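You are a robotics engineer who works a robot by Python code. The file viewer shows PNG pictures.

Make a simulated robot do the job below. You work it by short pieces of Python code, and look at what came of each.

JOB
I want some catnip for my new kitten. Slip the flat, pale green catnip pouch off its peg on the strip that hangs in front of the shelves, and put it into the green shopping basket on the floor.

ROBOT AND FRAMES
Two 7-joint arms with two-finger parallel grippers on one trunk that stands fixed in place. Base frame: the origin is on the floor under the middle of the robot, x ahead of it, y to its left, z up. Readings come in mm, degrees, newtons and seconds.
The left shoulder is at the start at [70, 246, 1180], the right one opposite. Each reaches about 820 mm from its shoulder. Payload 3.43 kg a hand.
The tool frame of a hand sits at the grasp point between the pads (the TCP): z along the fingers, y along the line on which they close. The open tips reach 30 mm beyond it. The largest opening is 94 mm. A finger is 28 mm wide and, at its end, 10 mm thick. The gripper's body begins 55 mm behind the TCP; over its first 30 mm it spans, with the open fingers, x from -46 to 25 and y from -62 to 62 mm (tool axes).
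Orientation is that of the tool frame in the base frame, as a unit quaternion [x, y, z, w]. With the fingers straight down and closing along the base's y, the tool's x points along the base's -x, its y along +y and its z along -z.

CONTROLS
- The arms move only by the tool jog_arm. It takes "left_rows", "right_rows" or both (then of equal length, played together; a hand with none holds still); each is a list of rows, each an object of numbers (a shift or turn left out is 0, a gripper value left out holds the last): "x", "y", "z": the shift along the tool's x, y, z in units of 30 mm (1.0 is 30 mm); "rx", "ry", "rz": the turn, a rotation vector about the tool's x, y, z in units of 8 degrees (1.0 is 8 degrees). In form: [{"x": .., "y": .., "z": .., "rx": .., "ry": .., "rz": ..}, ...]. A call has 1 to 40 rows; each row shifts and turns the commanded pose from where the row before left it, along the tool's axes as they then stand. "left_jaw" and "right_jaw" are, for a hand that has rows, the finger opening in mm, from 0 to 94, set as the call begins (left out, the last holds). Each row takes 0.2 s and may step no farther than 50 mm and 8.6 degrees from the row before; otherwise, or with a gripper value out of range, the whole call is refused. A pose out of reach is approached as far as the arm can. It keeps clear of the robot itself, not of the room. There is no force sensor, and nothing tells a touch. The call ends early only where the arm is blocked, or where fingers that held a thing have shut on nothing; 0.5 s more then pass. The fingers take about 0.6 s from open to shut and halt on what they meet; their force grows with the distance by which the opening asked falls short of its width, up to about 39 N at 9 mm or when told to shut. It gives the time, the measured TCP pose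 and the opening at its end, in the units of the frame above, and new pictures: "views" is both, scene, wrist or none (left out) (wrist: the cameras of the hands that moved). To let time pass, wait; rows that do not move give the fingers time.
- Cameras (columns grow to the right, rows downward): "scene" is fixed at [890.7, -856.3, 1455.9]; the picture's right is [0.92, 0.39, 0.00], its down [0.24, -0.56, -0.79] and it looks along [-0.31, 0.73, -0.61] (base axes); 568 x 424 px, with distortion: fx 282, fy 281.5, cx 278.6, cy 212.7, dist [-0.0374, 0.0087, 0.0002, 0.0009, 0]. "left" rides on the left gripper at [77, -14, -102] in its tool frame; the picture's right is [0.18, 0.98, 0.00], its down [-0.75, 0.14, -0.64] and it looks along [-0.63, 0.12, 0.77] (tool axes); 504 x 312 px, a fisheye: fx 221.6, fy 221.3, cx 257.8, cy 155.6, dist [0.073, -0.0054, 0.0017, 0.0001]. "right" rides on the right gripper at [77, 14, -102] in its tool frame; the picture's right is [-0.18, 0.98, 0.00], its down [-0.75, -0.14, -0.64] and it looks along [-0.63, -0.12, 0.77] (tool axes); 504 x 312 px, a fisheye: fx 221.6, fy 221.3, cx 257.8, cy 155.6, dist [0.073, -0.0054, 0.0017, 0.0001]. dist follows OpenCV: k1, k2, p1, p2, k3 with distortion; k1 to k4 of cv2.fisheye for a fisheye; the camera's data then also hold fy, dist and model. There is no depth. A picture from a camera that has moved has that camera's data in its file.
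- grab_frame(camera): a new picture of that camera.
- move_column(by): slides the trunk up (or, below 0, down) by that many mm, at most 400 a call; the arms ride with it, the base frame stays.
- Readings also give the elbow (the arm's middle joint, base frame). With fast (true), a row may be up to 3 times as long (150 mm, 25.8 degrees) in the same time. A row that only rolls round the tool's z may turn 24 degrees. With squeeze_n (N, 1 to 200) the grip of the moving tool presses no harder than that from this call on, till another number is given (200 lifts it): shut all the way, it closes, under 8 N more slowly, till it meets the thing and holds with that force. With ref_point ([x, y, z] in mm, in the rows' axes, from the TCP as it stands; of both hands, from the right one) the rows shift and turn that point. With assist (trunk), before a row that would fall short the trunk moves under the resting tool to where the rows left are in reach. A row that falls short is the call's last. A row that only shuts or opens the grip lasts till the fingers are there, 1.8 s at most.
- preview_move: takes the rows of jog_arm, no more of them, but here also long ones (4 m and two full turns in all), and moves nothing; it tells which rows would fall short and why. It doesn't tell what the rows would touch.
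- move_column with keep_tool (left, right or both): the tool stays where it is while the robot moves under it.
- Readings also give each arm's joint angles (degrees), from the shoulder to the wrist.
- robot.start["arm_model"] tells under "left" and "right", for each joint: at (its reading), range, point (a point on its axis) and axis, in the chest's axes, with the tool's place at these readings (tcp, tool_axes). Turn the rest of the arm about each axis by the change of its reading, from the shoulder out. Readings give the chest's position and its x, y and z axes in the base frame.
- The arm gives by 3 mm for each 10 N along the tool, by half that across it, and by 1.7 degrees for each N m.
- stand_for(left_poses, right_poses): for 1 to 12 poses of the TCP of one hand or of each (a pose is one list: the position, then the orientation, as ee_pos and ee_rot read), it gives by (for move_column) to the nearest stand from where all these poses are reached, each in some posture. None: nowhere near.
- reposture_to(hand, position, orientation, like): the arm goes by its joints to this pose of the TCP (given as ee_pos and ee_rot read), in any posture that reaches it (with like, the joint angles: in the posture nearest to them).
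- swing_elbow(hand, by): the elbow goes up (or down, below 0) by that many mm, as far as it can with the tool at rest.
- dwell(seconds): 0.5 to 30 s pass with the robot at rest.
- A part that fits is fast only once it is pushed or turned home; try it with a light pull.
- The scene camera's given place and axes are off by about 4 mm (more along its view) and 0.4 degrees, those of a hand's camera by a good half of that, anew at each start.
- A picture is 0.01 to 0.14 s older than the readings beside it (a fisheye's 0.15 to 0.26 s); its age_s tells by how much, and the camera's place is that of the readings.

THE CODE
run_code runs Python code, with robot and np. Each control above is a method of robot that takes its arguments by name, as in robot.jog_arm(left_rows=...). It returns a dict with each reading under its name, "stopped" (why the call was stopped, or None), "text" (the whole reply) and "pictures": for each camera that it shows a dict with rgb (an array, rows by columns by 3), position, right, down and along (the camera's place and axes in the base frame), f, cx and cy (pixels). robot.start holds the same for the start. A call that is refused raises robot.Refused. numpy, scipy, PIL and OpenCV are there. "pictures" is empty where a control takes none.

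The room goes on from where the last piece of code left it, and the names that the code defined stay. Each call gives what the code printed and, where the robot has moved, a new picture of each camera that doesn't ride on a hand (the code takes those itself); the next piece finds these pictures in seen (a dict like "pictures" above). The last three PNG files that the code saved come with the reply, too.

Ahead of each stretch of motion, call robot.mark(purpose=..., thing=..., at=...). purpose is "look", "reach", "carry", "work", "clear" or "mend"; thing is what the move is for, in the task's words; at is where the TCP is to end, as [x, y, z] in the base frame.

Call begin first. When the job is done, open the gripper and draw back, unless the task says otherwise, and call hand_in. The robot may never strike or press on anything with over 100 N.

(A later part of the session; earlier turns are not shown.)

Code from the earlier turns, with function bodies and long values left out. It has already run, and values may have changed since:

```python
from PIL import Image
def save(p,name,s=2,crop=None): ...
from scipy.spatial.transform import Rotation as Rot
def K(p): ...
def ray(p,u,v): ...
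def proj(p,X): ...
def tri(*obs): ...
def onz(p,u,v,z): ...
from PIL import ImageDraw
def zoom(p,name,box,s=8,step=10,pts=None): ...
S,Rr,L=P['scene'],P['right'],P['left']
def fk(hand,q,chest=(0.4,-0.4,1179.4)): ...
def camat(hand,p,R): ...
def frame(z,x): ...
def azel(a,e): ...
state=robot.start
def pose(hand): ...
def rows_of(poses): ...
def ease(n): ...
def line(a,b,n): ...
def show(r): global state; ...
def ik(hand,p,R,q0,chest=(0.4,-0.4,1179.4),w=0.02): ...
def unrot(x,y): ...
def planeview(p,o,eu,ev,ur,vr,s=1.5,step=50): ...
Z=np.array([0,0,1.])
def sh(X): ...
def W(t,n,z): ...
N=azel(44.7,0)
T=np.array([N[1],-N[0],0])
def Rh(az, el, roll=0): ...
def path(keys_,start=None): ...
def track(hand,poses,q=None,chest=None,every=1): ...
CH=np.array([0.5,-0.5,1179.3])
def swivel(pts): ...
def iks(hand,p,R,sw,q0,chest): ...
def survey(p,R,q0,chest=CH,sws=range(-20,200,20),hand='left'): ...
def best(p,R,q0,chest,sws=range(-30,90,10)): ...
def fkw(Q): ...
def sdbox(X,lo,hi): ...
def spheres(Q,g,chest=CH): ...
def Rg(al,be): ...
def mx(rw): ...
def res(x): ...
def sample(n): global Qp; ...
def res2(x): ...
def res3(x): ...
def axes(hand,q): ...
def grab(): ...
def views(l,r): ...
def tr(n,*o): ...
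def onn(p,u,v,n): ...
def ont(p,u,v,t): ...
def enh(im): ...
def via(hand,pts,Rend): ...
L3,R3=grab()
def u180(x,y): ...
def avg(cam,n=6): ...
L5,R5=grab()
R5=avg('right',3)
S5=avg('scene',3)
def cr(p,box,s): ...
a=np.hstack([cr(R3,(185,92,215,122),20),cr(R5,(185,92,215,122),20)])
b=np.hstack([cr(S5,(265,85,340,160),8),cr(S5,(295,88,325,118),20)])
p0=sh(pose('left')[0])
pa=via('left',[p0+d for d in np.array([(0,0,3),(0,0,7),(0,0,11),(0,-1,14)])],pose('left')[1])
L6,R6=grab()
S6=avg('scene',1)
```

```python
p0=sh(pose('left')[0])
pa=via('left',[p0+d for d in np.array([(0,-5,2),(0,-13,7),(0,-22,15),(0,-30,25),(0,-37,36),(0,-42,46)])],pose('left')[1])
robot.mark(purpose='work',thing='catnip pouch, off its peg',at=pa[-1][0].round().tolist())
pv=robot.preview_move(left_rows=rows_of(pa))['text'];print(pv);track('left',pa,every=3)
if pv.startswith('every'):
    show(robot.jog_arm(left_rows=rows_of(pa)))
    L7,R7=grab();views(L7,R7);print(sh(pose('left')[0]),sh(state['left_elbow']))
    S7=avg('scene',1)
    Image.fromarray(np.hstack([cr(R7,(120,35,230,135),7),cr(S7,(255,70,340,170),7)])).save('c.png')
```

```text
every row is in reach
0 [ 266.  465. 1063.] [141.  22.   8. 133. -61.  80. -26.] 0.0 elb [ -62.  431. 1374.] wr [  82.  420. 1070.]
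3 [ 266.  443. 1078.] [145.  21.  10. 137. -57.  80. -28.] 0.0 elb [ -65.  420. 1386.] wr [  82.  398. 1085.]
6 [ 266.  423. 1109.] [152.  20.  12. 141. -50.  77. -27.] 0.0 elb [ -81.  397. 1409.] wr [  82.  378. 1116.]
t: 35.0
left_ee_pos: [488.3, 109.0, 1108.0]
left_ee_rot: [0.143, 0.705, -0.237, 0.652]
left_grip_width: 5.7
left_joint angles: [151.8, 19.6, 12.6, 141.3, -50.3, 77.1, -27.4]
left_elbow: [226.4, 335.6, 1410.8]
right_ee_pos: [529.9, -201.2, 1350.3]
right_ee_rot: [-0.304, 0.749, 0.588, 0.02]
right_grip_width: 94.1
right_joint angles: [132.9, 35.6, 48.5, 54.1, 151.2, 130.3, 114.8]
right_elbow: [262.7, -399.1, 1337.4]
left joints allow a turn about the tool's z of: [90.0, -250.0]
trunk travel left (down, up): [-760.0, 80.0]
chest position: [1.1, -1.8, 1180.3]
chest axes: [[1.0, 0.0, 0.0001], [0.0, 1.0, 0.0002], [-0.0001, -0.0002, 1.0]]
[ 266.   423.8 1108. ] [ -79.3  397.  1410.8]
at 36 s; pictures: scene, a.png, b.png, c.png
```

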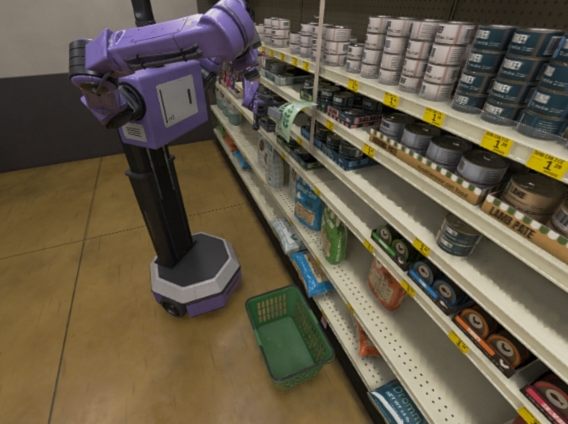

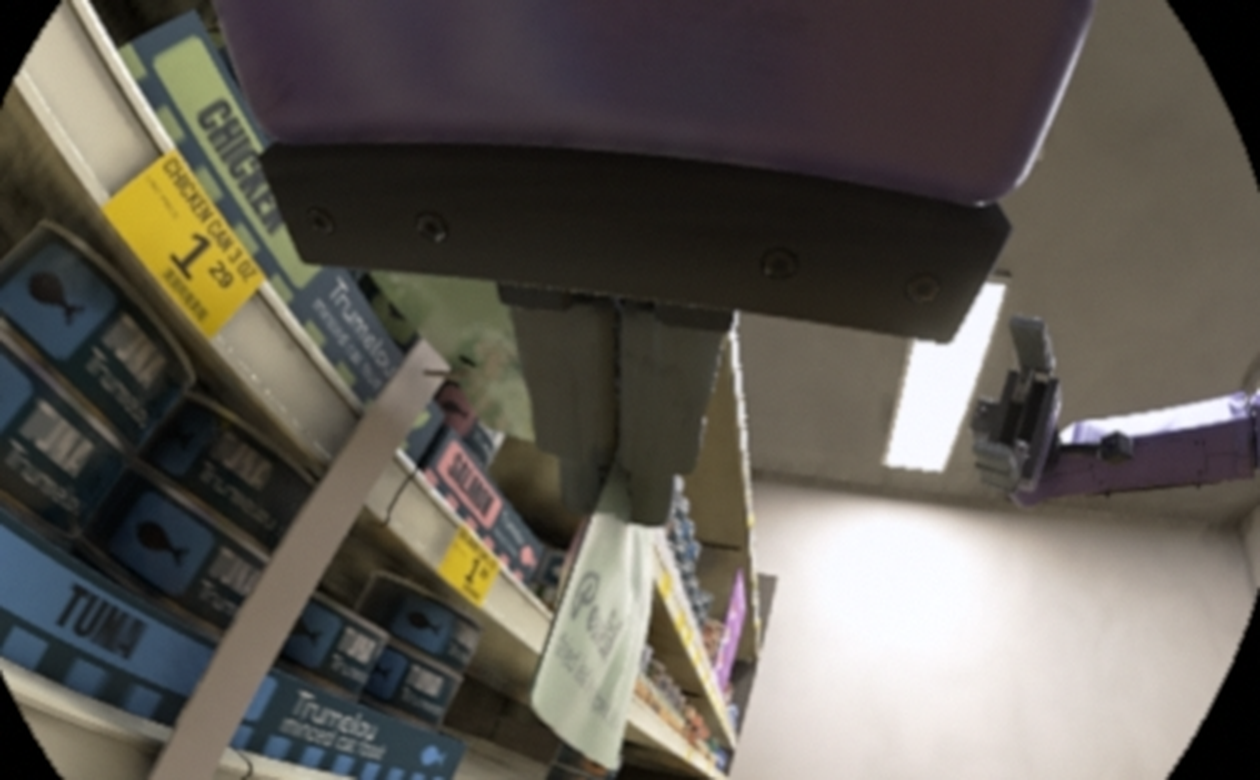

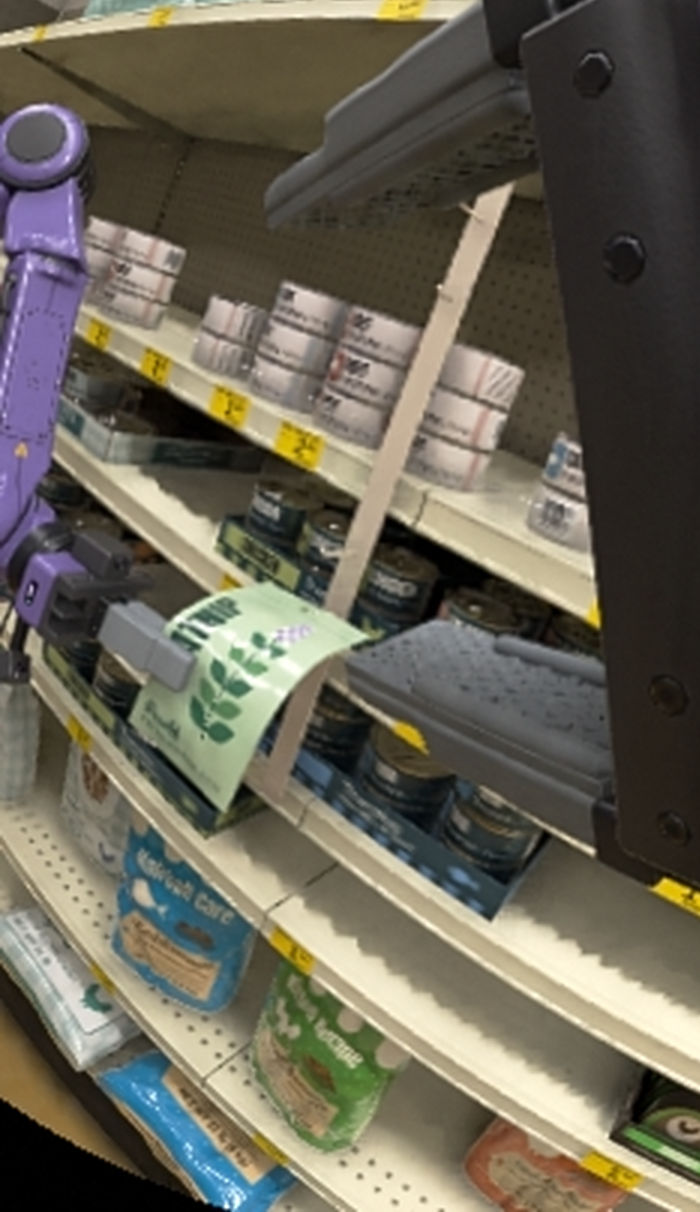

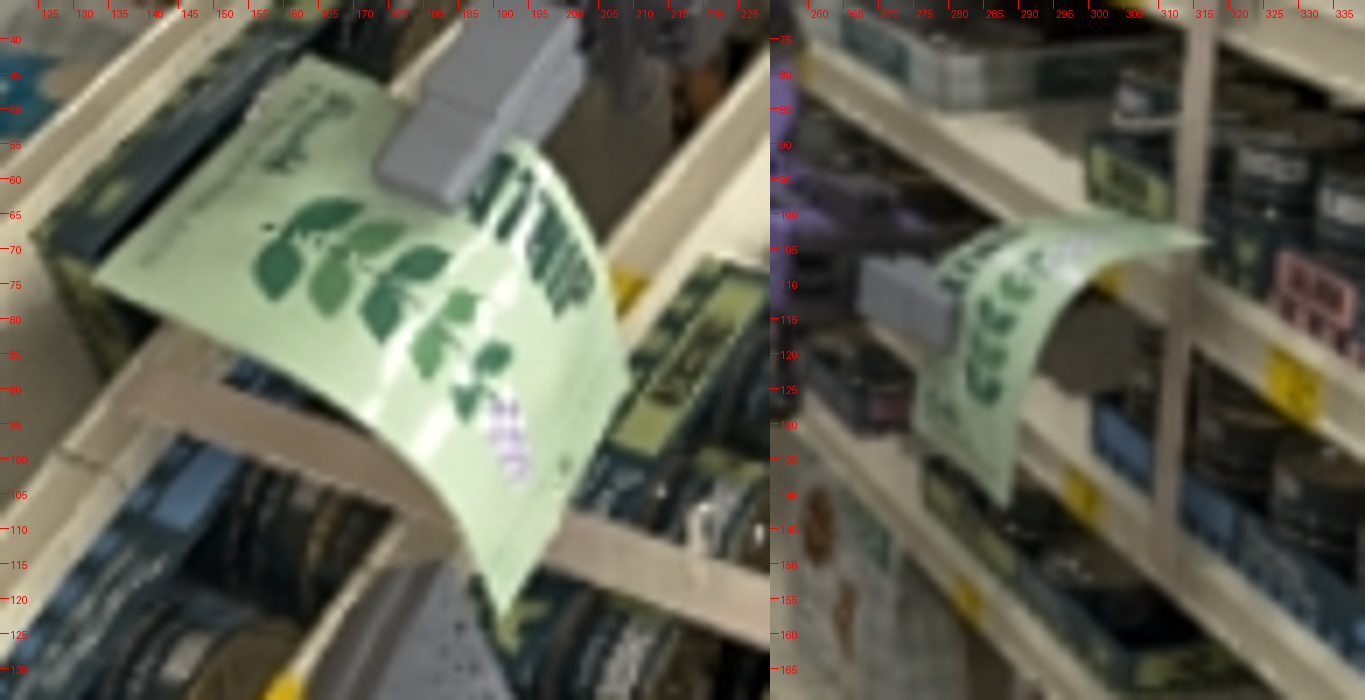

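```python
L7=avg('left',4)
q=dict(L7);q['rgb']=(255*(L7['rgb']/255.)**0.65).astype(np.uint8)
im=cr(q,(285,130,365,210),12)
Image.fromarray(im).save('a.png')
tr('hole',(R7,200.2,101),(L7,*u180(466,363)))
print(proj(L7,[W(312,543,1147),W(312,527,1147),W(312,520,1152)]))
```

```text
hole [ 303.1  516.  1150.3] [2.2, 2.2]
[[334.82047589 158.16014772]
 [323.57614754 156.746245  ]
 [316.07230294 159.69532608]]
at 40 s; pictures: a.png
```

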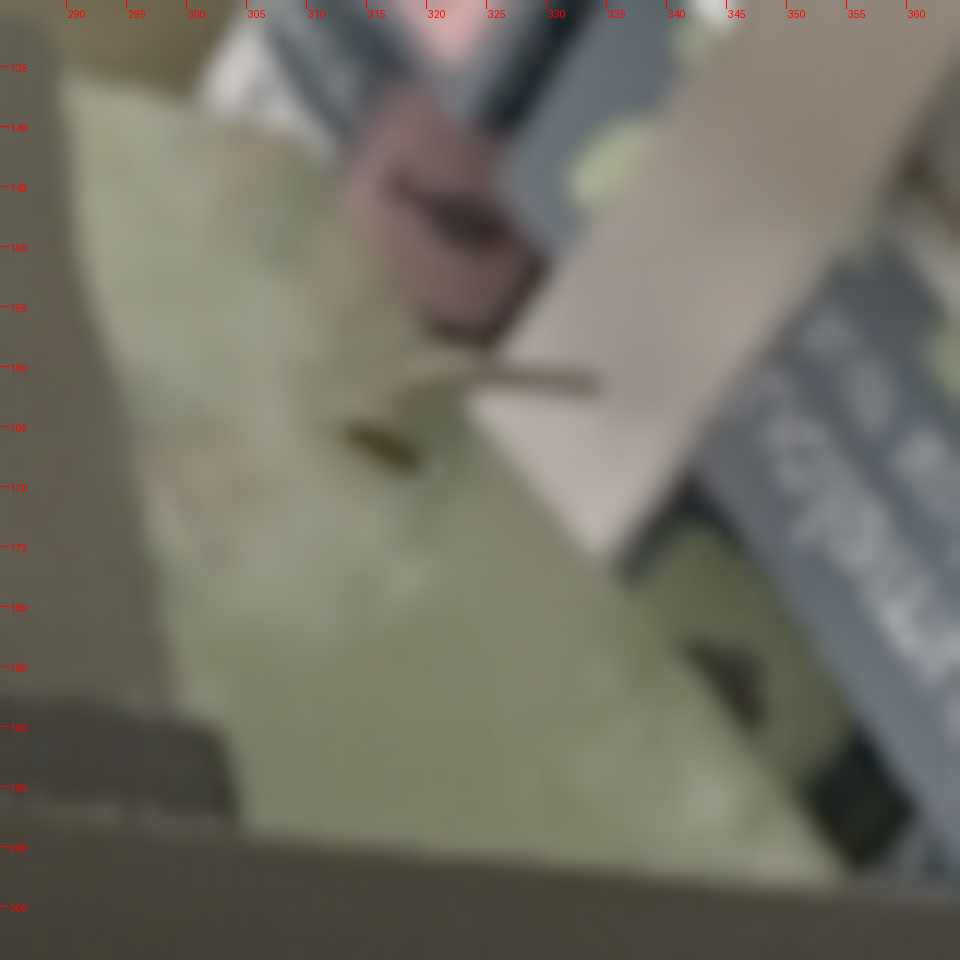

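```python
p0,R0=pose('left');z=R0[:,2];az0=np.degrees(np.arctan2(z[1],z[0]));el0=np.degrees(np.arcsin(z[2]));ro0=np.degrees(Rot.from_matrix(Rh(az0,el0).T@R0).as_rotvec()[2]);print(az0,el0,ro0)
s0=sh(p0)
pa=path([(0,*s0,az0,el0,ro0),(2,276,409,1126,az0,el0-1,ro0),(4,304,386,1128,-33,-8,-10),(9,405,350,1050,-39,-35,-25),(14,515,337,910,-44,-58,-41),(17,545,335,865,-45,-63,-45)],pose('left'))
qq=track('left',pa,every=2);rw=rows_of(pa);print(mx(rw),robot.preview_move(left_rows=rw)['text'])
print([sh(onz(S,*uv,232)) for uv in [(245,301),(295,284),(334,356),(276,382)]])
planeview(Rr,Z*232,T,N,(300,850),(130,600),1.6).save('a.png')
planeview(S,Z*232,T,N,(300,850),(130,600),1.6).save('b.png')
```

```text
-31.44218689372183 -2.0772217155182884 -8.509913889185652
0 [ 266.  424. 1108.] [152.  20.  12. 141. -51.  77. -27.] 0.0 elb [ -80.  398. 1409.] wr [  82.  378. 1115.]
2 [ 276.  409. 1126.] [156.  18.  16. 142. -43.  73. -26.] 0.0 elb [ -84.  380. 1422.] wr [  92.  364. 1136.]
4 [ 304.  386. 1128.] [157.  15.  23. 140. -32.  63. -22.] 0.0 elb [ -72.  364. 1429.] wr [ 120.  346. 1154.]
6 [ 341.  369. 1110.] [154.  11.  29. 132. -20.  47. -16.] 0.0 elb [ -49.  356. 1428.] wr [ 162.  337. 1167.]
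8 [ 384.  355. 1071.] [148.   4.  32. 121.  -7.  30.  -9.] 0.0 elb [  -5.  350. 1414.] wr [ 220.  333. 1164.]
10 [ 428.  346. 1026.] [141.  -6.  32. 106.   5.  13.  -2.] 0.0 elb [  48.  333. 1388.] wr [ 283.  333. 1148.]
12 [477. 340. 963.] [131. -19.  26.  86.  15.  -5.   9.] 0.0 elb [ 109.  304. 1335.] wr [ 356.  334. 1110.]
14 [515. 337. 910.] [114. -23.  25.  64. -10. -21.  42.] 0.0 elb [ 140.  312. 1264.] wr [ 414.  335. 1071.]
16 [538. 335. 877.] [100. -23.  30.  45. -23. -35.  54.] 0.0 elb [ 150.  319. 1198.] wr [ 448.  334. 1045.]
17 [545. 335. 865.] [ 93. -23.  35.  37. -29. -41.  56.] 0.0 elb [ 151.  317. 1168.] wr [ 459.  334. 1034.]
(np.float64(40.31982678043222), np.float64(6.882318887062304)) every row is in reach
[array([378.7, 191.8, 232. ]), array([375.6, 471.6, 232. ]), array([789.9, 467. , 232. ]), array([793.7, 196.8, 232. ])]
at 43 s; pictures: scene, a.png, b.png
```

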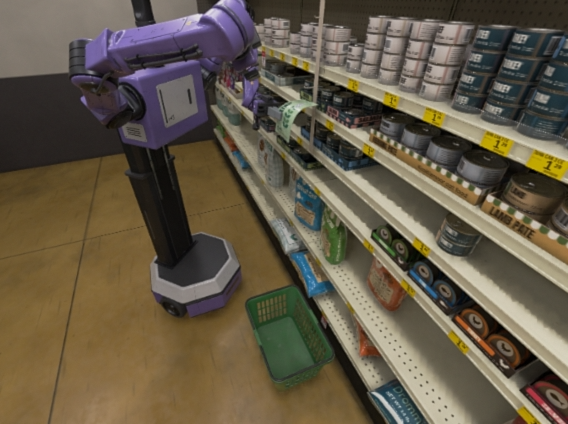

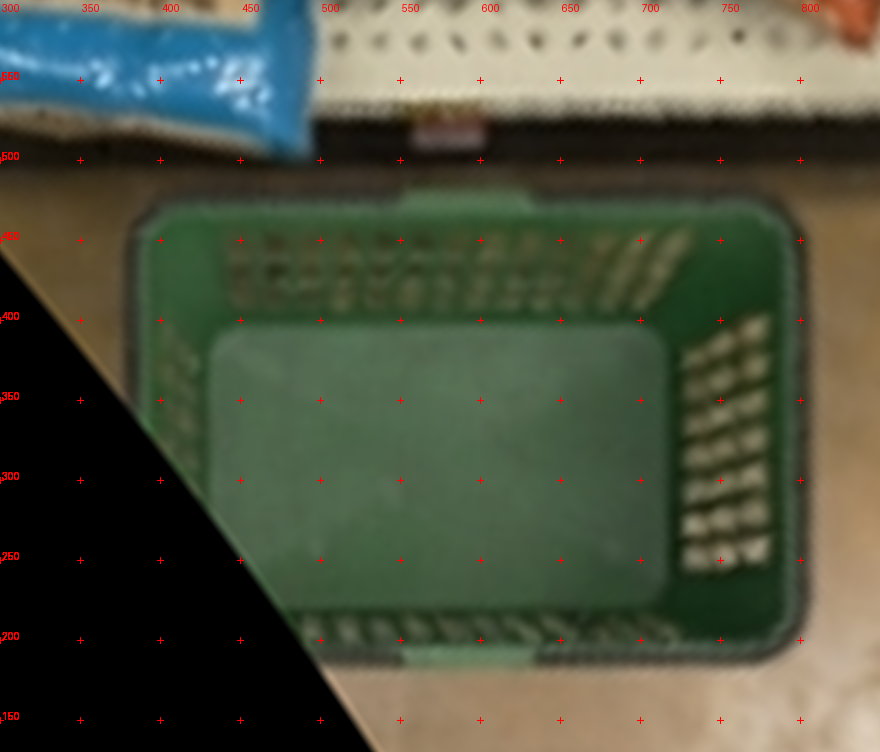

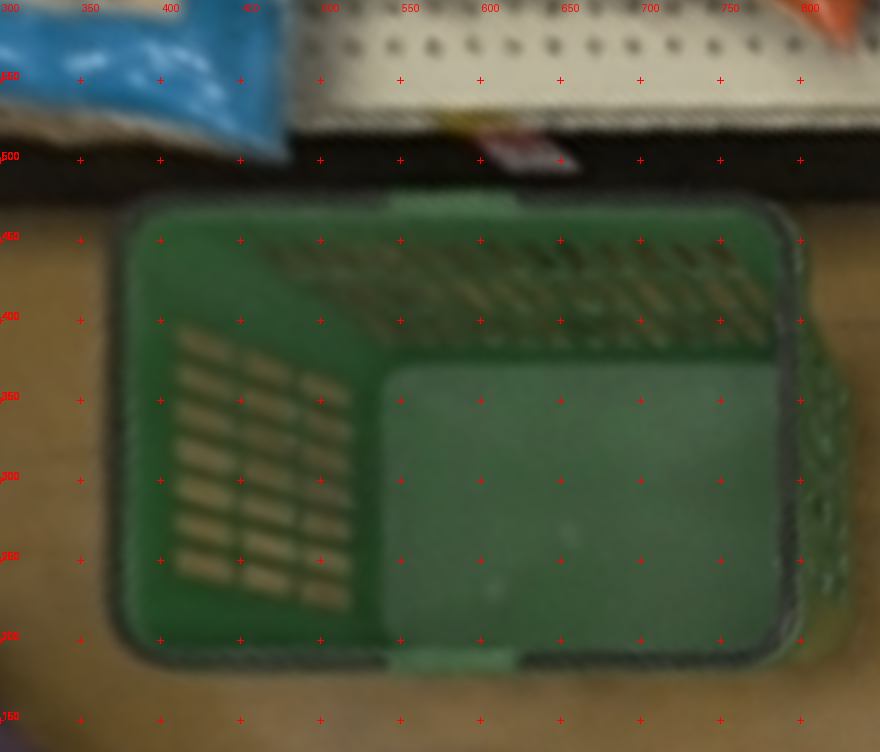

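```python
carry=pa
robot.mark(purpose='carry',thing='catnip pouch',at=carry[-1][0].round().tolist())
show(robot.jog_arm(left_rows=rw[:3]))
L8,R8=grab();views(L8,R8);print(sh(pose('left')[0]),sh(state['left_elbow']))
```

```text
t: 44.1
left_ee_pos: [485.3, 74.6, 1128.0]
left_ee_rot: [0.147, 0.722, -0.236, 0.634]
left_grip_width: 5.7
left_joint angles: [156.2, 16.0, 19.5, 141.3, -37.9, 69.5, -24.7]
left_elbow: [210.5, 314.1, 1425.4]
right_ee_pos: [530.2, -201.3, 1350.2]
right_ee_rot: [-0.303, 0.749, 0.588, 0.02]
right_grip_width: 94.1
right_joint angles: [132.9, 35.6, 48.5, 54.1, 151.2, 130.3, 114.8]
right_elbow: [262.7, -399.1, 1337.4]
left joints allow a turn about the tool's z of: [80.0, -310.0]
trunk travel left (down, up): [-760.0, 80.0]
chest position: [1.4, -1.9, 1180.3]
chest axes: [[1.0, 0.0, -0.0002], [0.0, 1.0, 0.0002], [0.0002, -0.0002, 1.0]]
[ 288.3  397.4 1128. ] [ -75.2  370.6 1425.4]
at 44 s; pictures: scene, a.png, b.png
```

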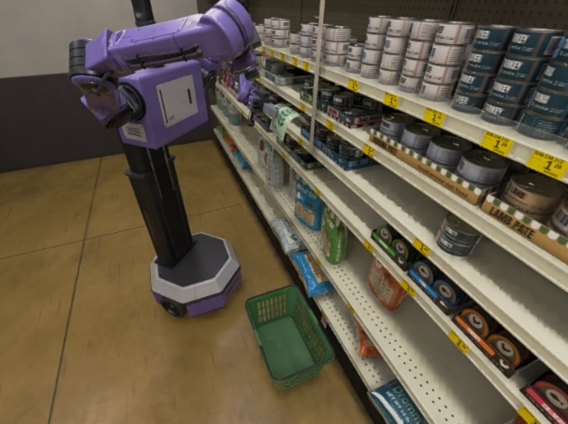

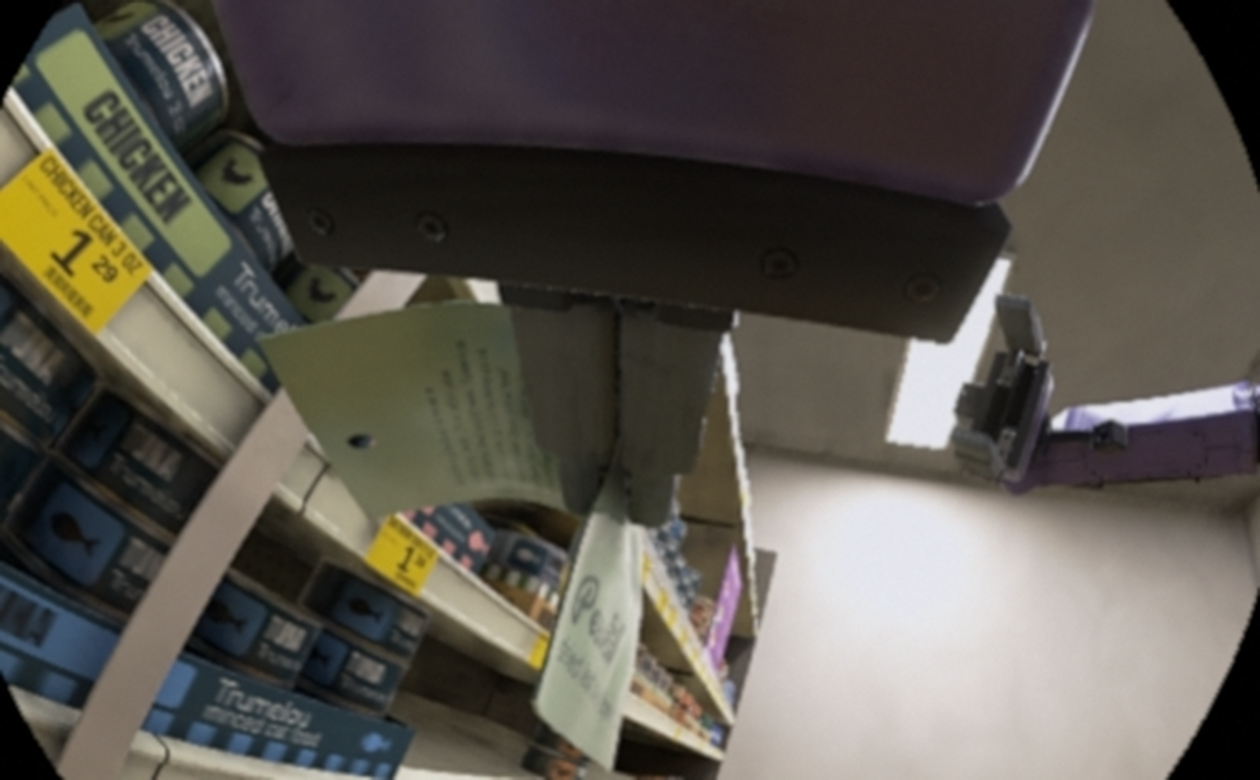

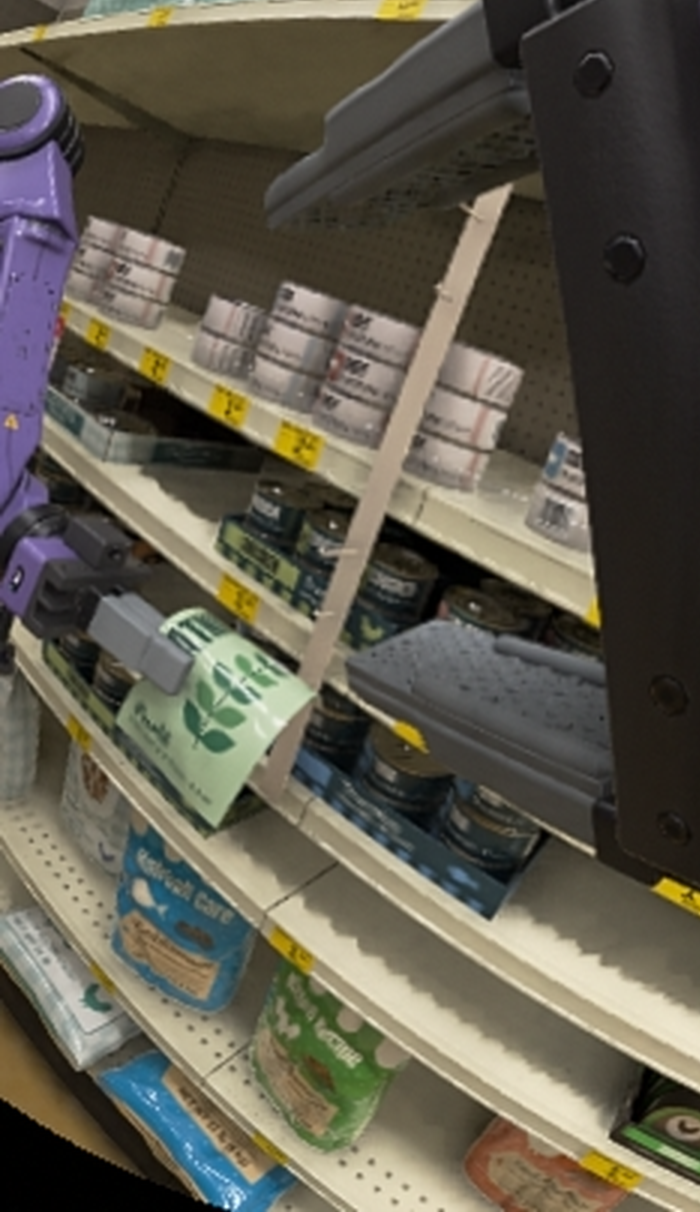

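```python
pa=path([(0,*s0,az0,el0,ro0),(2,276,409,1126,az0,el0-1,ro0),(4,304,386,1128,-33,-8,-10),(9,405,348,1050,-39,-35,-22),(14,515,332,910,-44,-58,-34),(17,548,330,865,-45,-63,-37)])[3:]
pa[0]=pose('left');rw=rows_of(pa);pv=robot.preview_move(left_rows=rw)['text'];print(mx(rw),pv)
if pv.startswith('every'):
    robot.mark(purpose='carry',thing='catnip pouch',at=pa[-1][0].round().tolist())
    show(robot.jog_arm(left_rows=rw))
    L9,R9=grab();views(L9,R9);print(sh(pose('left')[0]),sh(state['left_elbow']))
```

```text
(np.float64(40.23888680037389), np.float64(6.5728158506438525)) every row is in reach
t: 49.1
left_ee_pos: [485.0, 74.2, 1127.4]
left_ee_rot: [0.149, 0.722, -0.238, 0.632]
left_grip_width: 5.7
left_joint angles: [130.2, 52.8, 43.1, 141.2, -27.3, 55.9, -65.4]
left_elbow: [229.2, 468.0, 1286.0]
right_ee_pos: [528.6, -200.6, 1350.1]
right_ee_rot: [-0.303, 0.749, 0.588, 0.02]
right_grip_width: 94.1
right_joint angles: [133.0, 35.6, 48.5, 54.2, 151.3, 130.2, 115.0]
right_elbow: [262.7, -399.1, 1337.4]
left joints allow a turn about the tool's z of: [170.0, -310.0]
trunk travel left (down, up): [-760.0, 80.0]
chest position: [1.3, -1.9, 1179.8]
chest axes: [[1.0, 0.0, -0.0001], [0.0, 1.0, 0.0003], [0.0001, -0.0003, 1.0]]
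stopped in row 1 (left hand): the arm was blocked; the commanded pose is now the measured one
[ 288.4  396.9 1127.4] [-171.4  492.1 1286. ]
at 49 s; pictures: scene, a.png, b.png
```

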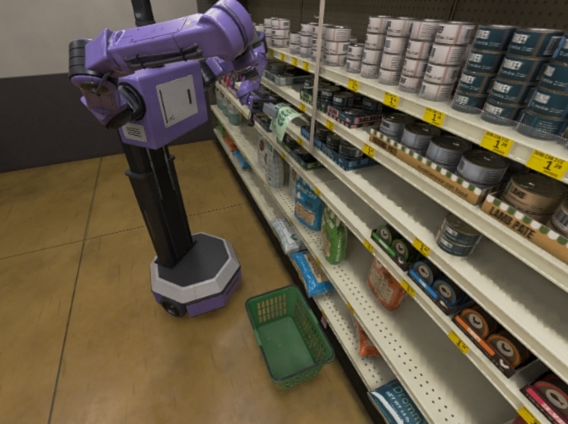

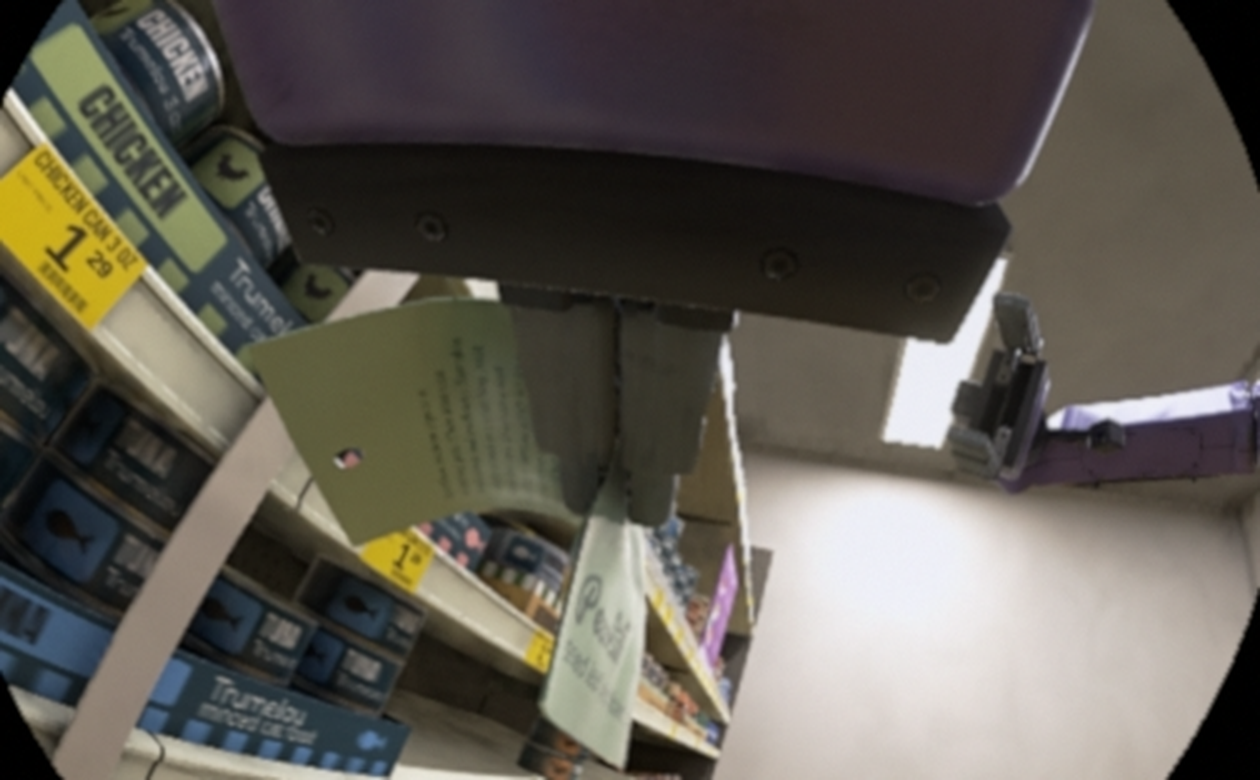

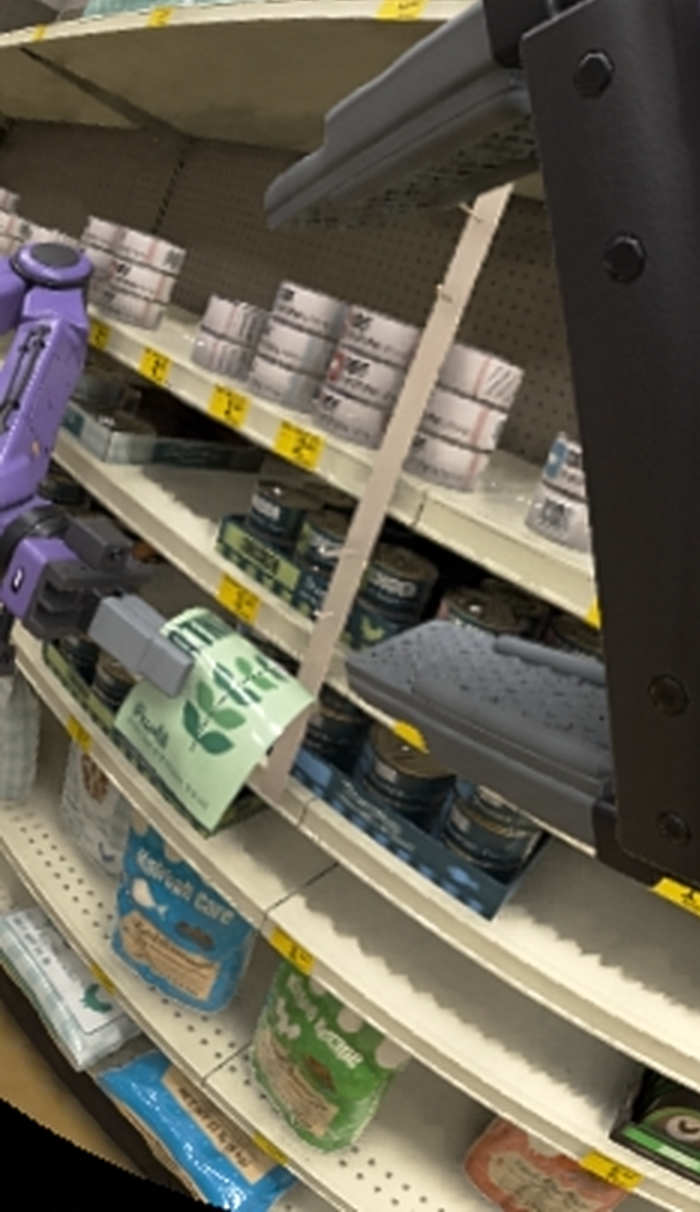

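```python
a=planeview(R7,N*540,T,Z,(-450,450),(1150,1450),1.4);b=planeview(R9,N*540,T,Z,(-450,450),(1150,1450),1.4)
Image.fromarray(np.vstack([np.array(a),np.array(b)])).save('c.png')
qn=state['left_joint angles'];print('sw',swivel(fk('left',qn,CH)[2]))
survey(*pose('left'),qn,CH,sws=range(90,19,-10))
p0,R0=pose('left');z=R0[:,2];az0=np.degrees(np.arctan2(z[1],z[0]));el0=np.degrees(np.arcsin(z[2]));ro0=np.degrees(Rot.from_matrix(Rh(az0,el0).T@R0).as_rotvec()[2]);s0=sh(p0)
pa=path([(0,*s0,az0,el0,ro0),(1,302,384,1125,-33,-7,-10),(6,405,325,1050,-39,-35,-22),(11,515,325,915,-44,-58,-34),(14,545,330,870,-45,-62,-37)],pose('left'))
for sw in [67,50,40]:
    print('start sw',sw);q,_=iks('left',*pose('left'),sw,qn,CH);track('left',pa,q=q,every=2)
survey(*pa[-1],[90,0,35,37,-29,-41,56],CH,sws=range(0,101,20))
```

```text
sw 64.88180753216872
  sw 90 [ 87.  64.  85. 141. -17.  52. -95.] err 0.0 margin 3.0 elb [-195.  505. 1169.]
  sw 80 [108.  62.  65. 141. -21.  53. -83.] err 0.0 margin 3.0 elb [-187.  505. 1217.]
  sw 70 [124.  56.  49. 141. -25.  55. -71.] err 0.0 margin 3.0 elb [-176.  497. 1264.]
  sw 60 [135.  49.  38. 141. -29.  57. -60.] err 0.0 margin 3.0 elb [-160.  482. 1307.]
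  sw 50 [143.  41.  31. 141. -32.  60. -50.] err 0.0 margin 3.0 elb [-142.  460. 1347.]
  sw 40 [149.  32.  26. 141. -35.  63. -40.] err 0.0 margin 3.0 elb [-121.  433. 1381.]
  sw 30 [153.  23.  22. 141. -37.  66. -31.] err 0.0 margin 3.0 elb [ -98.  400. 1409.]
  sw 20 [157.  14.  19. 141. -39.  70. -22.] err 0.0 margin 3.0 elb [ -73.  363. 1429.]
start sw 67
0 [ 288.  397. 1127.] [128.  55.  45. 141. -27.  55. -68.] 0.0 elb [-172.  493. 1276.] wr [ 104.  354. 1144.]
2 [ 319.  370. 1118.] [127.  44.  49. 138. -15.  55. -66.] 0.0 elb [-124.  488. 1300.] wr [ 136.  333. 1154.]
4 [ 361.  340. 1089.] [127.  32.  53. 129.   6.  49. -66.] 0.0 elb [ -63.  470. 1321.] wr [ 188.  313. 1162.]
6 [ 405.  325. 1050.] [125.  19.  54. 116.  30.  38. -71.] 0.0 elb [  -6.  444. 1328.] wr [ 250.  308. 1159.]
8 [453. 325. 998.] [120.   7.  51.  98.  60.  29. -87.] 0.0 elb [  52.  416. 1308.] wr [ 320.  316. 1134.]
10 [498. 325. 938.] [ 105.   -2.   55.   76.   83.   36. -117.] 0.0 elb [  98.  401. 1240.] wr [ 390.  321. 1094.]
12 [528. 326. 897.] [  95.   -9.   58.   57.   90.   43. -133.] 0.0 elb [ 125.  374. 1188.] wr [ 432.  324. 1062.]
14 [545. 330. 870.] [  87.  -16.   59.   41.   94.   48. -144.] 0.0 elb [ 140.  343. 1150.] wr [ 456.  330. 1038.]
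start sw 50
0 [ 288.  397. 1127.] [143.  41.  31. 141. -32.  60. -50.] 0.0 elb [-142.  460. 1347.] wr [ 104.  354. 1144.]
2 [ 319.  370. 1118.] [141.  33.  37. 138. -20.  56. -48.] 0.0 elb [-100.  448. 1363.] wr [ 136.  333. 1154.]
4 [ 361.  340. 1089.] [139.  21.  43. 129.   0.  44. -45.] 0.0 elb [ -47.  424. 1375.] wr [ 188.  313. 1162.]
6 [ 405.  325. 1050.] [137.   9.  43. 116.  22.  29. -44.] 0.0 elb [   9.  389. 1378.] wr [ 250.  308. 1159.]
8 [453. 325. 998.] [136. -11.  33.  98.  45.   7. -39.] 0.0 elb [  77.  323. 1365.] wr [ 320.  316. 1134.]
10 [498. 325. 938.] [124. -23.  26.  76.  -6. -13.  30.] 0.1 elb [ 128.  299. 1304.] wr [ 390.  321. 1094.]
12 [528. 326. 897.] [108. -23.  28.  57. -20. -27.  45.] 0.0 elb [ 146.  316. 1237.] wr [ 432.  324. 1062.]
14 [545. 330. 870.] [ 95. -23.  34.  41. -29. -38.  49.] 0.0 elb [ 151.  318. 1179.] wr [ 456.  330. 1038.]
start sw 40
0 [ 288.  397. 1127.] [149.  33.  25. 141. -35.  63. -40.] 0.0 elb [-121.  433. 1381.] wr [ 104.  354. 1144.]
2 [ 319.  370. 1118.] [147.  26.  32. 138. -23.  57. -38.] 0.0 elb [ -85.  419. 1391.] wr [ 136.  333. 1154.]
4 [ 361.  340. 1089.] [144.  16.  39. 129.  -4.  43. -34.] 0.0 elb [ -37.  396. 1397.] wr [ 188.  313. 1162.]
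6 [ 405.  325. 1050.] [142.   4.  39. 116.  16.  26. -31.] 0.0 elb [  16.  363. 1393.] wr [ 250.  308. 1159.]
8 [453. 325. 998.] [137. -13.  32.  98.  32.   6. -23.] 0.0 elb [  79.  314. 1368.] wr [ 320.  316. 1134.]
10 [498. 325. 938.] [124. -23.  26.  76.  -6. -13.  30.] 0.1 elb [ 128.  299. 1304.] wr [ 390.  321. 1094.]
12 [528. 326. 897.] [108. -23.  28.  57. -20. -27.  45.] 0.0 elb [ 146.  316. 1237.] wr [ 432.  324. 1062.]
14 [545. 330. 870.] [ 95. -23.  34.  41. -29. -38.  49.] 0.0 elb [ 151.  318. 1179.] wr [ 456.  330. 1038.]
  sw 0 [ 99. -35.   5.  40.  18. -36.  29.] err 0.0 margin -12.0 elb [ 161.  275. 1189.]
  sw 20 [ 97. -28.  23.  40. -11. -36.  42.] err 0.0 margin -5.0 elb [ 155.  301. 1184.]
  sw 40 [ 93. -21.  40.  40. -37. -41.  52.] err 0.0 margin 2.0 elb [ 148.  323. 1172.]
  sw 60 [ 88. -17.  57.  40. -58. -47.  59.] err 0.0 margin 6.0 elb [ 140.  340. 1152.]
  sw 80 [ 81. -14.  74.  40. -76. -54.  63.] err 0.0 margin 9.0 elb [ 132.  348. 1127.]
  sw 100 [ 73. -13.  91.  40. -92. -62.  64.] err 0.0 margin 10.0 elb [ 126.  346. 1101.]
at 49 s; pictures: c.png
```

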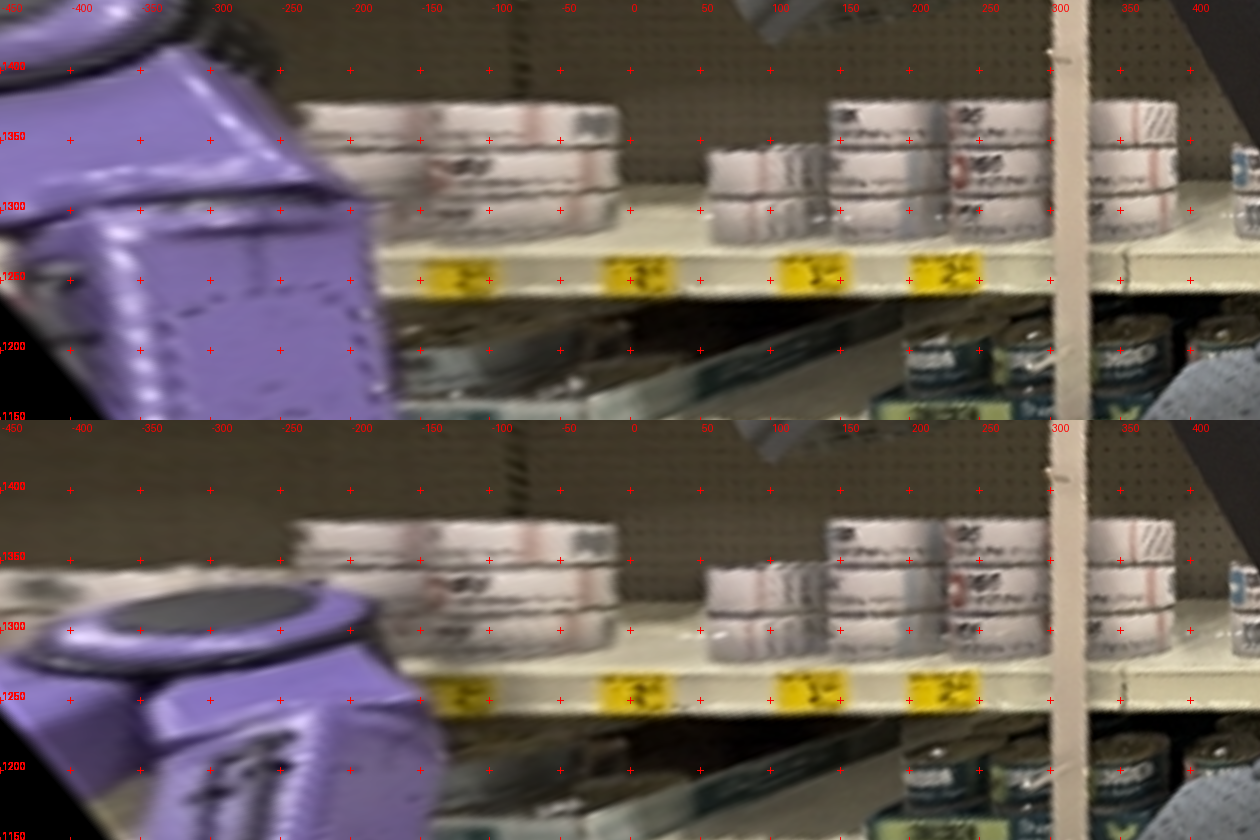

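```python
robot.mark(purpose='mend',thing='elbow clear of the shelves',at=pose('left')[0].round().tolist())
show(robot.swing_elbow(hand='left',by=45));print(sh(pose('left')[0]),sh(state['left_elbow']))
full=path([(0,*s0,az0,el0,ro0),(1,302,384,1125,-33,-7,-10),(6,405,335,1050,-44,-35,-25),(11,510,328,915,-57,-57,-41),(14,540,328,870,-61,-62,-45)],pose('left'))
track('left',full,every=2)
print(mx(rows_of(full)),robot.preview_move(left_rows=rows_of(full[:7]))['text'])
for i in (4,5,6,7):
    q=np.array(state['left_joint angles']);m=[]
    for sw in range(50,131,10):
        q,e=iks('left',*full[i],sw,q,CH);m.append(sh(fk('left',q,CH)[2][3])[1])
    print(i,max(m))
```

```text
t: 50.5
left_ee_pos: [485.4, 74.6, 1127.8]
left_ee_rot: [0.148, 0.722, -0.238, 0.632]
left_grip_width: 5.7
left_joint angles: [139.9, 44.8, 34.1, 141.2, -30.6, 58.4, -54.5]
left_elbow: [228.7, 434.8, 1328.5]
right_ee_pos: [529.6, -200.1, 1349.1]
right_ee_rot: [-0.303, 0.749, 0.588, 0.02]
right_grip_width: 94.1
right_joint angles: [132.9, 35.6, 48.5, 54.2, 151.3, 130.2, 114.9]
right_elbow: [265.2, -397.5, 1333.3]
trunk travel left (down, up): [-760.0, 80.0]
chest position: [0.2, -0.1, 1179.0]
chest axes: [[1.0, 0.0, -0.0003], [0.0, 1.0, -0.0004], [0.0003, 0.0004, 1.0]]
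[ 288.4  397.5 1127.8] [-148.2  468.4 1328.5]
0 [ 288.  398. 1128.] [140.  45.  34. 141. -31.  58. -54.] 0.0 elb [-151.  471. 1329.] wr [ 104.  355. 1144.]
2 [ 319.  372. 1118.] [138.  36.  40. 137. -19.  55. -52.] 0.0 elb [-110.  461. 1346.] wr [ 136.  337. 1154.]
4 [ 361.  348. 1089.] [136.  26.  44. 128.   0.  40. -48.] 0.0 elb [ -61.  443. 1358.] wr [ 187.  329. 1162.]
6 [ 405.  335. 1050.] [135.  13.  43. 114.  21.  23. -45.] 0.0 elb [  -3.  410. 1366.] wr [ 249.  332. 1159.]
8 [451. 331. 998.] [133.  -5.  34.  97.  37.   2. -36.] 0.0 elb [  66.  354. 1355.] wr [ 317.  340. 1132.]
10 [494. 328. 938.] [124. -23.  22.  75.  40. -18. -14.] 0.0 elb [ 126.  302. 1302.] wr [ 384.  347. 1092.]
12 [522. 328. 897.] [108. -23.  24.  56.   9. -30.  15.] 0.0 elb [ 143.  318. 1236.] wr [ 428.  350. 1060.]
14 [540. 328. 870.] [ 94. -23.  30.  37.  -7. -42.  27.] 0.0 elb [ 149.  320. 1174.] wr [ 454.  352. 1038.]
(np.float64(38.435463215029195), np.float64(7.323815213189804)) every row is in reach
4 512.1
5 507.7
6 501.1
7 492.0
at 51 s; pictures: scene
```

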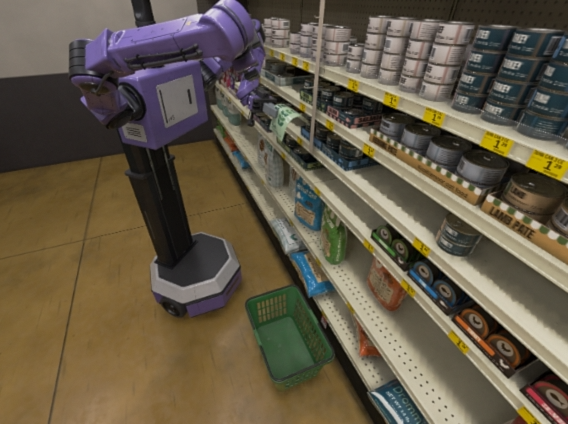

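```python
def sim(poses,q=None):
    q=np.array(state['left_joint angles']) if q is None else q;out=[]
    for p,R in poses:
        q,e=ik('left',p,R,q,CH);out.append(q)
    return np.array(out)
def maxn(pz,q):
    m=[]
    for sw in range(60,121,15):
        q,e=iks('left',*pz,sw,q,CH);m.append(sh(fk('left',q,CH)[2][3])[1])
    return max(m)
cands={}
for nm,mid,end in [('a',(405,335,1020,-44,-35,-25),(540,335,870,-61,-62,-45)),('b',(405,335,1020,-36,-35,-10),(540,335,870,-45,-62,-37)),('c',(405,335,1020,-36,-25,-30),(540,335,870,-45,-62,-37)),('d',(400,335,990,-36,-35,-25),(540,340,870,-45,-62,-37)),('e',(400,335,990,-36,-35,-10),(550,350,870,-45,-62,-10)),('f',(400,335,990,-40,-25,-30),(540,335,870,-58,-62,-45))]:
    f=path([(0,*s0,az0,el0,ro0),(1,300,386,1120,-33,-7,-10),(6,*mid),(14,*end)],pose('left'));Qs=sim(f);cands[nm]=f
    print(nm,'J2',Qs[:,1].round(),'end',Qs[-1].round(),'sw',round(swivel(fk('left',Qs[-1],CH)[2])),'elb n',max(sh(fk('left',q,CH)[2][3])[1] for q in Qs),[(i,maxn(f[i],Qs[i])) for i in (8,9,10)],np.round(mx(rows_of(f)),1))
```

```text
a J2 [ 45.  41.  37.  31.  26.  19.  13.   7.   0.  -8. -16. -23. -23. -23. -23.] end [ 94. -23.  29.  36.  -4. -42.  25.] sw 28 elb n 471.0 [(8, np.float64(483.2)), (9, np.float64(471.4)), (10, np.float64(456.9))] [34.7  7.5]
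b J2 [ 45.  41.  36.  29.  21.  14.   8.   3.  -4. -13.  -8.  -7.  -9. -12. -16.] end [  91.  -16.   51.   42.  105.   44. -145.] sw 53 elb n 471.0 [(8, np.float64(477.6)), (9, np.float64(465.5)), (10, np.float64(451.3))] [34.7  6.6]
c J2 [ 45.  41.  37.  31.  26.  22.  18.  14.  10.   5.  -3. -16.  -8. -10. -16.] end [  90.  -16.   54.   42.  101.   45. -144.] sw 56 elb n 471.0 [(8, np.float64(482.9)), (9, np.float64(472.5)), (10, np.float64(459.8))] [34.7  6.4]
d J2 [ 45.  41.  36.  30.  24.  18.  13.   8.   2.  -5.  -9.  -7.  -8. -11. -15.] end [  90.  -15.   53.   42.  102.   45. -145.] sw 56 elb n 471.0 [(8, np.float64(477.2)), (9, np.float64(465.1)), (10, np.float64(450.8))] [40.2  7.5]
e J2 [ 45.  41.  36.  29.  21.  15.   9.   3.  -3. -12. -23. -23. -23. -23. -23.] end [ 91. -23.  35.  32. -26. -43.  18.] sw 36 elb n 471.0 [(8, np.float64(476.6)), (9, np.float64(464.0)), (10, np.float64(448.9))] [40.1  6.6]
f J2 [ 45.  41.  37.  32.  27.  23.  19.  16.  12.   6.  -2. -12. -23. -23. -23.] end [ 95. -23.  29.  38.  -7. -41.  30.] sw 28 elb n 471.0 [(8, np.float64(485.5)), (9, np.float64(475.6)), (10, np.float64(463.1))] [40.2  6.1]
at 51 s; pictures: none, as the robot has not moved
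```

```python
full=path([(0,*s0,az0,el0,ro0),(1,300,386,1120,-33,-7,-10),(6,400,335,990,-36,-27,-30),(14,540,338,870,-45,-62,-37)],pose('left'))
Qs=sim(full);print(Qs[:,1].round(),Qs[:,5].round(),maxn(full[9],Qs[9]))
rw=rows_of(full[:10]);pv=robot.preview_move(left_rows=rw)['text'];print(mx(rw),pv)
if pv.startswith('every') and Qs[9,1]>0 and maxn(full[9],Qs[9])<474:
    robot.mark(purpose='carry',thing='catnip pouch',at=full[-1][0].round().tolist())
    show(robot.jog_arm(left_rows=rw));print(sh(pose('left')[0]),sh(state['left_elbow']))
    rest=[pose('left')]+full[10:];track('left',rest);print(robot.preview_move(left_rows=rows_of(rest))['text'])
```

```text
[ 45.  41.  36.  31.  26.  21.  17.  13.   9.   4.  -4. -18.  -8. -10. -15.] [58. 59. 59. 59. 58. 55. 50. 44. 38. 31. 22.  7. 24. 34. 45.] 470.2
(np.float64(40.182661705746014), np.float64(6.6792245422038246)) every row is in reach
t: 53.4
left_ee_pos: [558.6, -86.9, 936.2]
left_ee_rot: [0.038, 0.905, -0.251, 0.342]
left_grip_width: 5.4
left_joint angles: [112.9, 3.0, 44.9, 96.1, 23.7, 30.3, -46.3]
left_elbow: [345.6, 244.4, 1273.3]
right_ee_pos: [529.1, -200.6, 1349.3]
right_ee_rot: [-0.304, 0.749, 0.588, 0.02]
right_grip_width: 94.1
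right_joint angles: [132.9, 35.6, 48.5, 54.2, 151.3, 130.2, 114.9]
right_elbow: [266.3, -399.7, 1336.7]
left joints allow a turn about the tool's z of: [90.0, -340.0]
trunk travel left (down, up): [-760.0, 80.0]
chest position: [-0.3, -0.5, 1179.1]
chest axes: [[1.0, 0.0, 0.0002], [0.0, 1.0, 0.0], [-0.0002, 0.0, 1.0]]
[454.7 335.9 936.2] [  69.4  417.6 1273.3]
0 [455. 336. 936.] [113.   3.  45.  96.  24.  30. -46.] 0.0 elb [  71.  414. 1274.] wr [ 310.  319. 1058.]
1 [473. 335. 919.] [114.  -4.  40.  88.  38.  21. -49.] 0.0 elb [  94.  388. 1274.] wr [ 337.  322. 1051.]
2 [490. 336. 904.] [118. -18.  28.  80.  57.   6. -43.] 0.0 elb [ 126.  327. 1282.] wr [ 364.  326. 1046.]
3 [507. 336. 891.] [ 104.   -8.   44.   70.   89.   24. -106.] 0.1 elb [ 116.  377. 1226.] wr [ 393.  330. 1042.]
4 [524. 337. 879.] [  96.  -10.   50.   58.   97.   34. -127.] 0.0 elb [ 124.  371. 1191.] wr [ 422.  334. 1039.]
5 [540. 338. 870.] [  89.  -16.   54.   42.  102.   45. -145.] 0.0 elb [ 137.  345. 1158.] wr [ 451.  338. 1038.]
every row is in reach
at 54 s; pictures: scene
```

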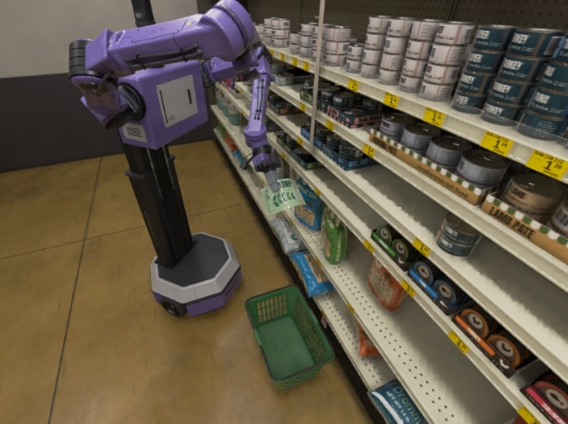

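```python
endp=(W(540,342,872),Rh(-42,-62,-35))
rest=line(pose('left'),endp,8);track('left',rest,every=2);rw=rows_of(rest);pv=robot.preview_move(left_rows=rw)['text'];print(mx(rw),pv)
if pv.startswith('every'):
    robot.mark(purpose='carry',thing='catnip pouch, to the green basket',at=W(540,342,472).round().tolist())
    r=robot.jog_arm(left_rows=rw);state=r;print(r['stopped'],r['left_joint angles'],sh(pose('left')[0]),sh(state['left_elbow']))
    if r['stopped'] is None and sh(state['left_elbow'])[1]<420:
        show(robot.move_column(by=-400))
    L10,R10=grab();views(L10,R10);print(sh(pose('left')[0]),sh(state['left_elbow']))
```

```text
0 [455. 336. 936.] [113.   3.  45.  96.  24.  30. -46.] 0.0 elb [  71.  414. 1274.] wr [ 310.  319. 1058.]
2 [471. 337. 924.] [115.  -4.  40.  89.  39.  22. -50.] 0.0 elb [  92.  387. 1279.] wr [ 335.  322. 1056.]
4 [497. 339. 904.] [110.  -9.  40.  76.  82.  19. -91.] 0.1 elb [ 113.  370. 1254.] wr [ 378.  328. 1052.]
6 [524. 341. 884.] [  98.  -11.   49.   58.   97.   35. -127.] 0.0 elb [ 125.  368. 1197.] wr [ 423.  334. 1045.]
8 [540. 342. 872.] [  90.  -16.   52.   42.  102.   45. -143.] 0.0 elb [ 138.  344. 1162.] wr [ 451.  337. 1040.]
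(np.float64(17.441204362392078), np.float64(3.6421272791229296)) every row is in reach
None [91.7, -17.7, 47.1, 41.5, 108.9, 42.5, -143.8] [541.4 342.3 870.5] [ 140.4  340.2 1167.3]
t: 62.0
left_ee_pos: [622.6, -144.4, 470.5]
left_ee_rot: [0.06, 0.968, -0.151, 0.191]
left_grip_width: 5.9
left_joint angles: [91.9, -17.7, 47.2, 41.6, 108.7, 42.6, -143.6]
left_elbow: [340.6, 137.4, 771.0]
right_ee_pos: [529.7, -200.6, 952.2]
right_ee_rot: [-0.303, 0.749, 0.588, 0.02]
right_grip_width: 94.1
right_joint angles: [132.9, 35.5, 48.7, 54.1, 151.1, 130.3, 115.1]
right_elbow: [265.2, -395.2, 937.0]
trunk travel left (down, up): [-360.0, 480.0]
chest position: [1.3, 0.2, 779.7]
chest axes: [[1.0, 0.0, -0.0003], [0.0, 1.0, 0.0003], [0.0003, -0.0003, 1.0]]
[540.6 341.  470.5] [141.9 338.7 771. ]
at 62 s; pictures: scene, a.png, b.png
```

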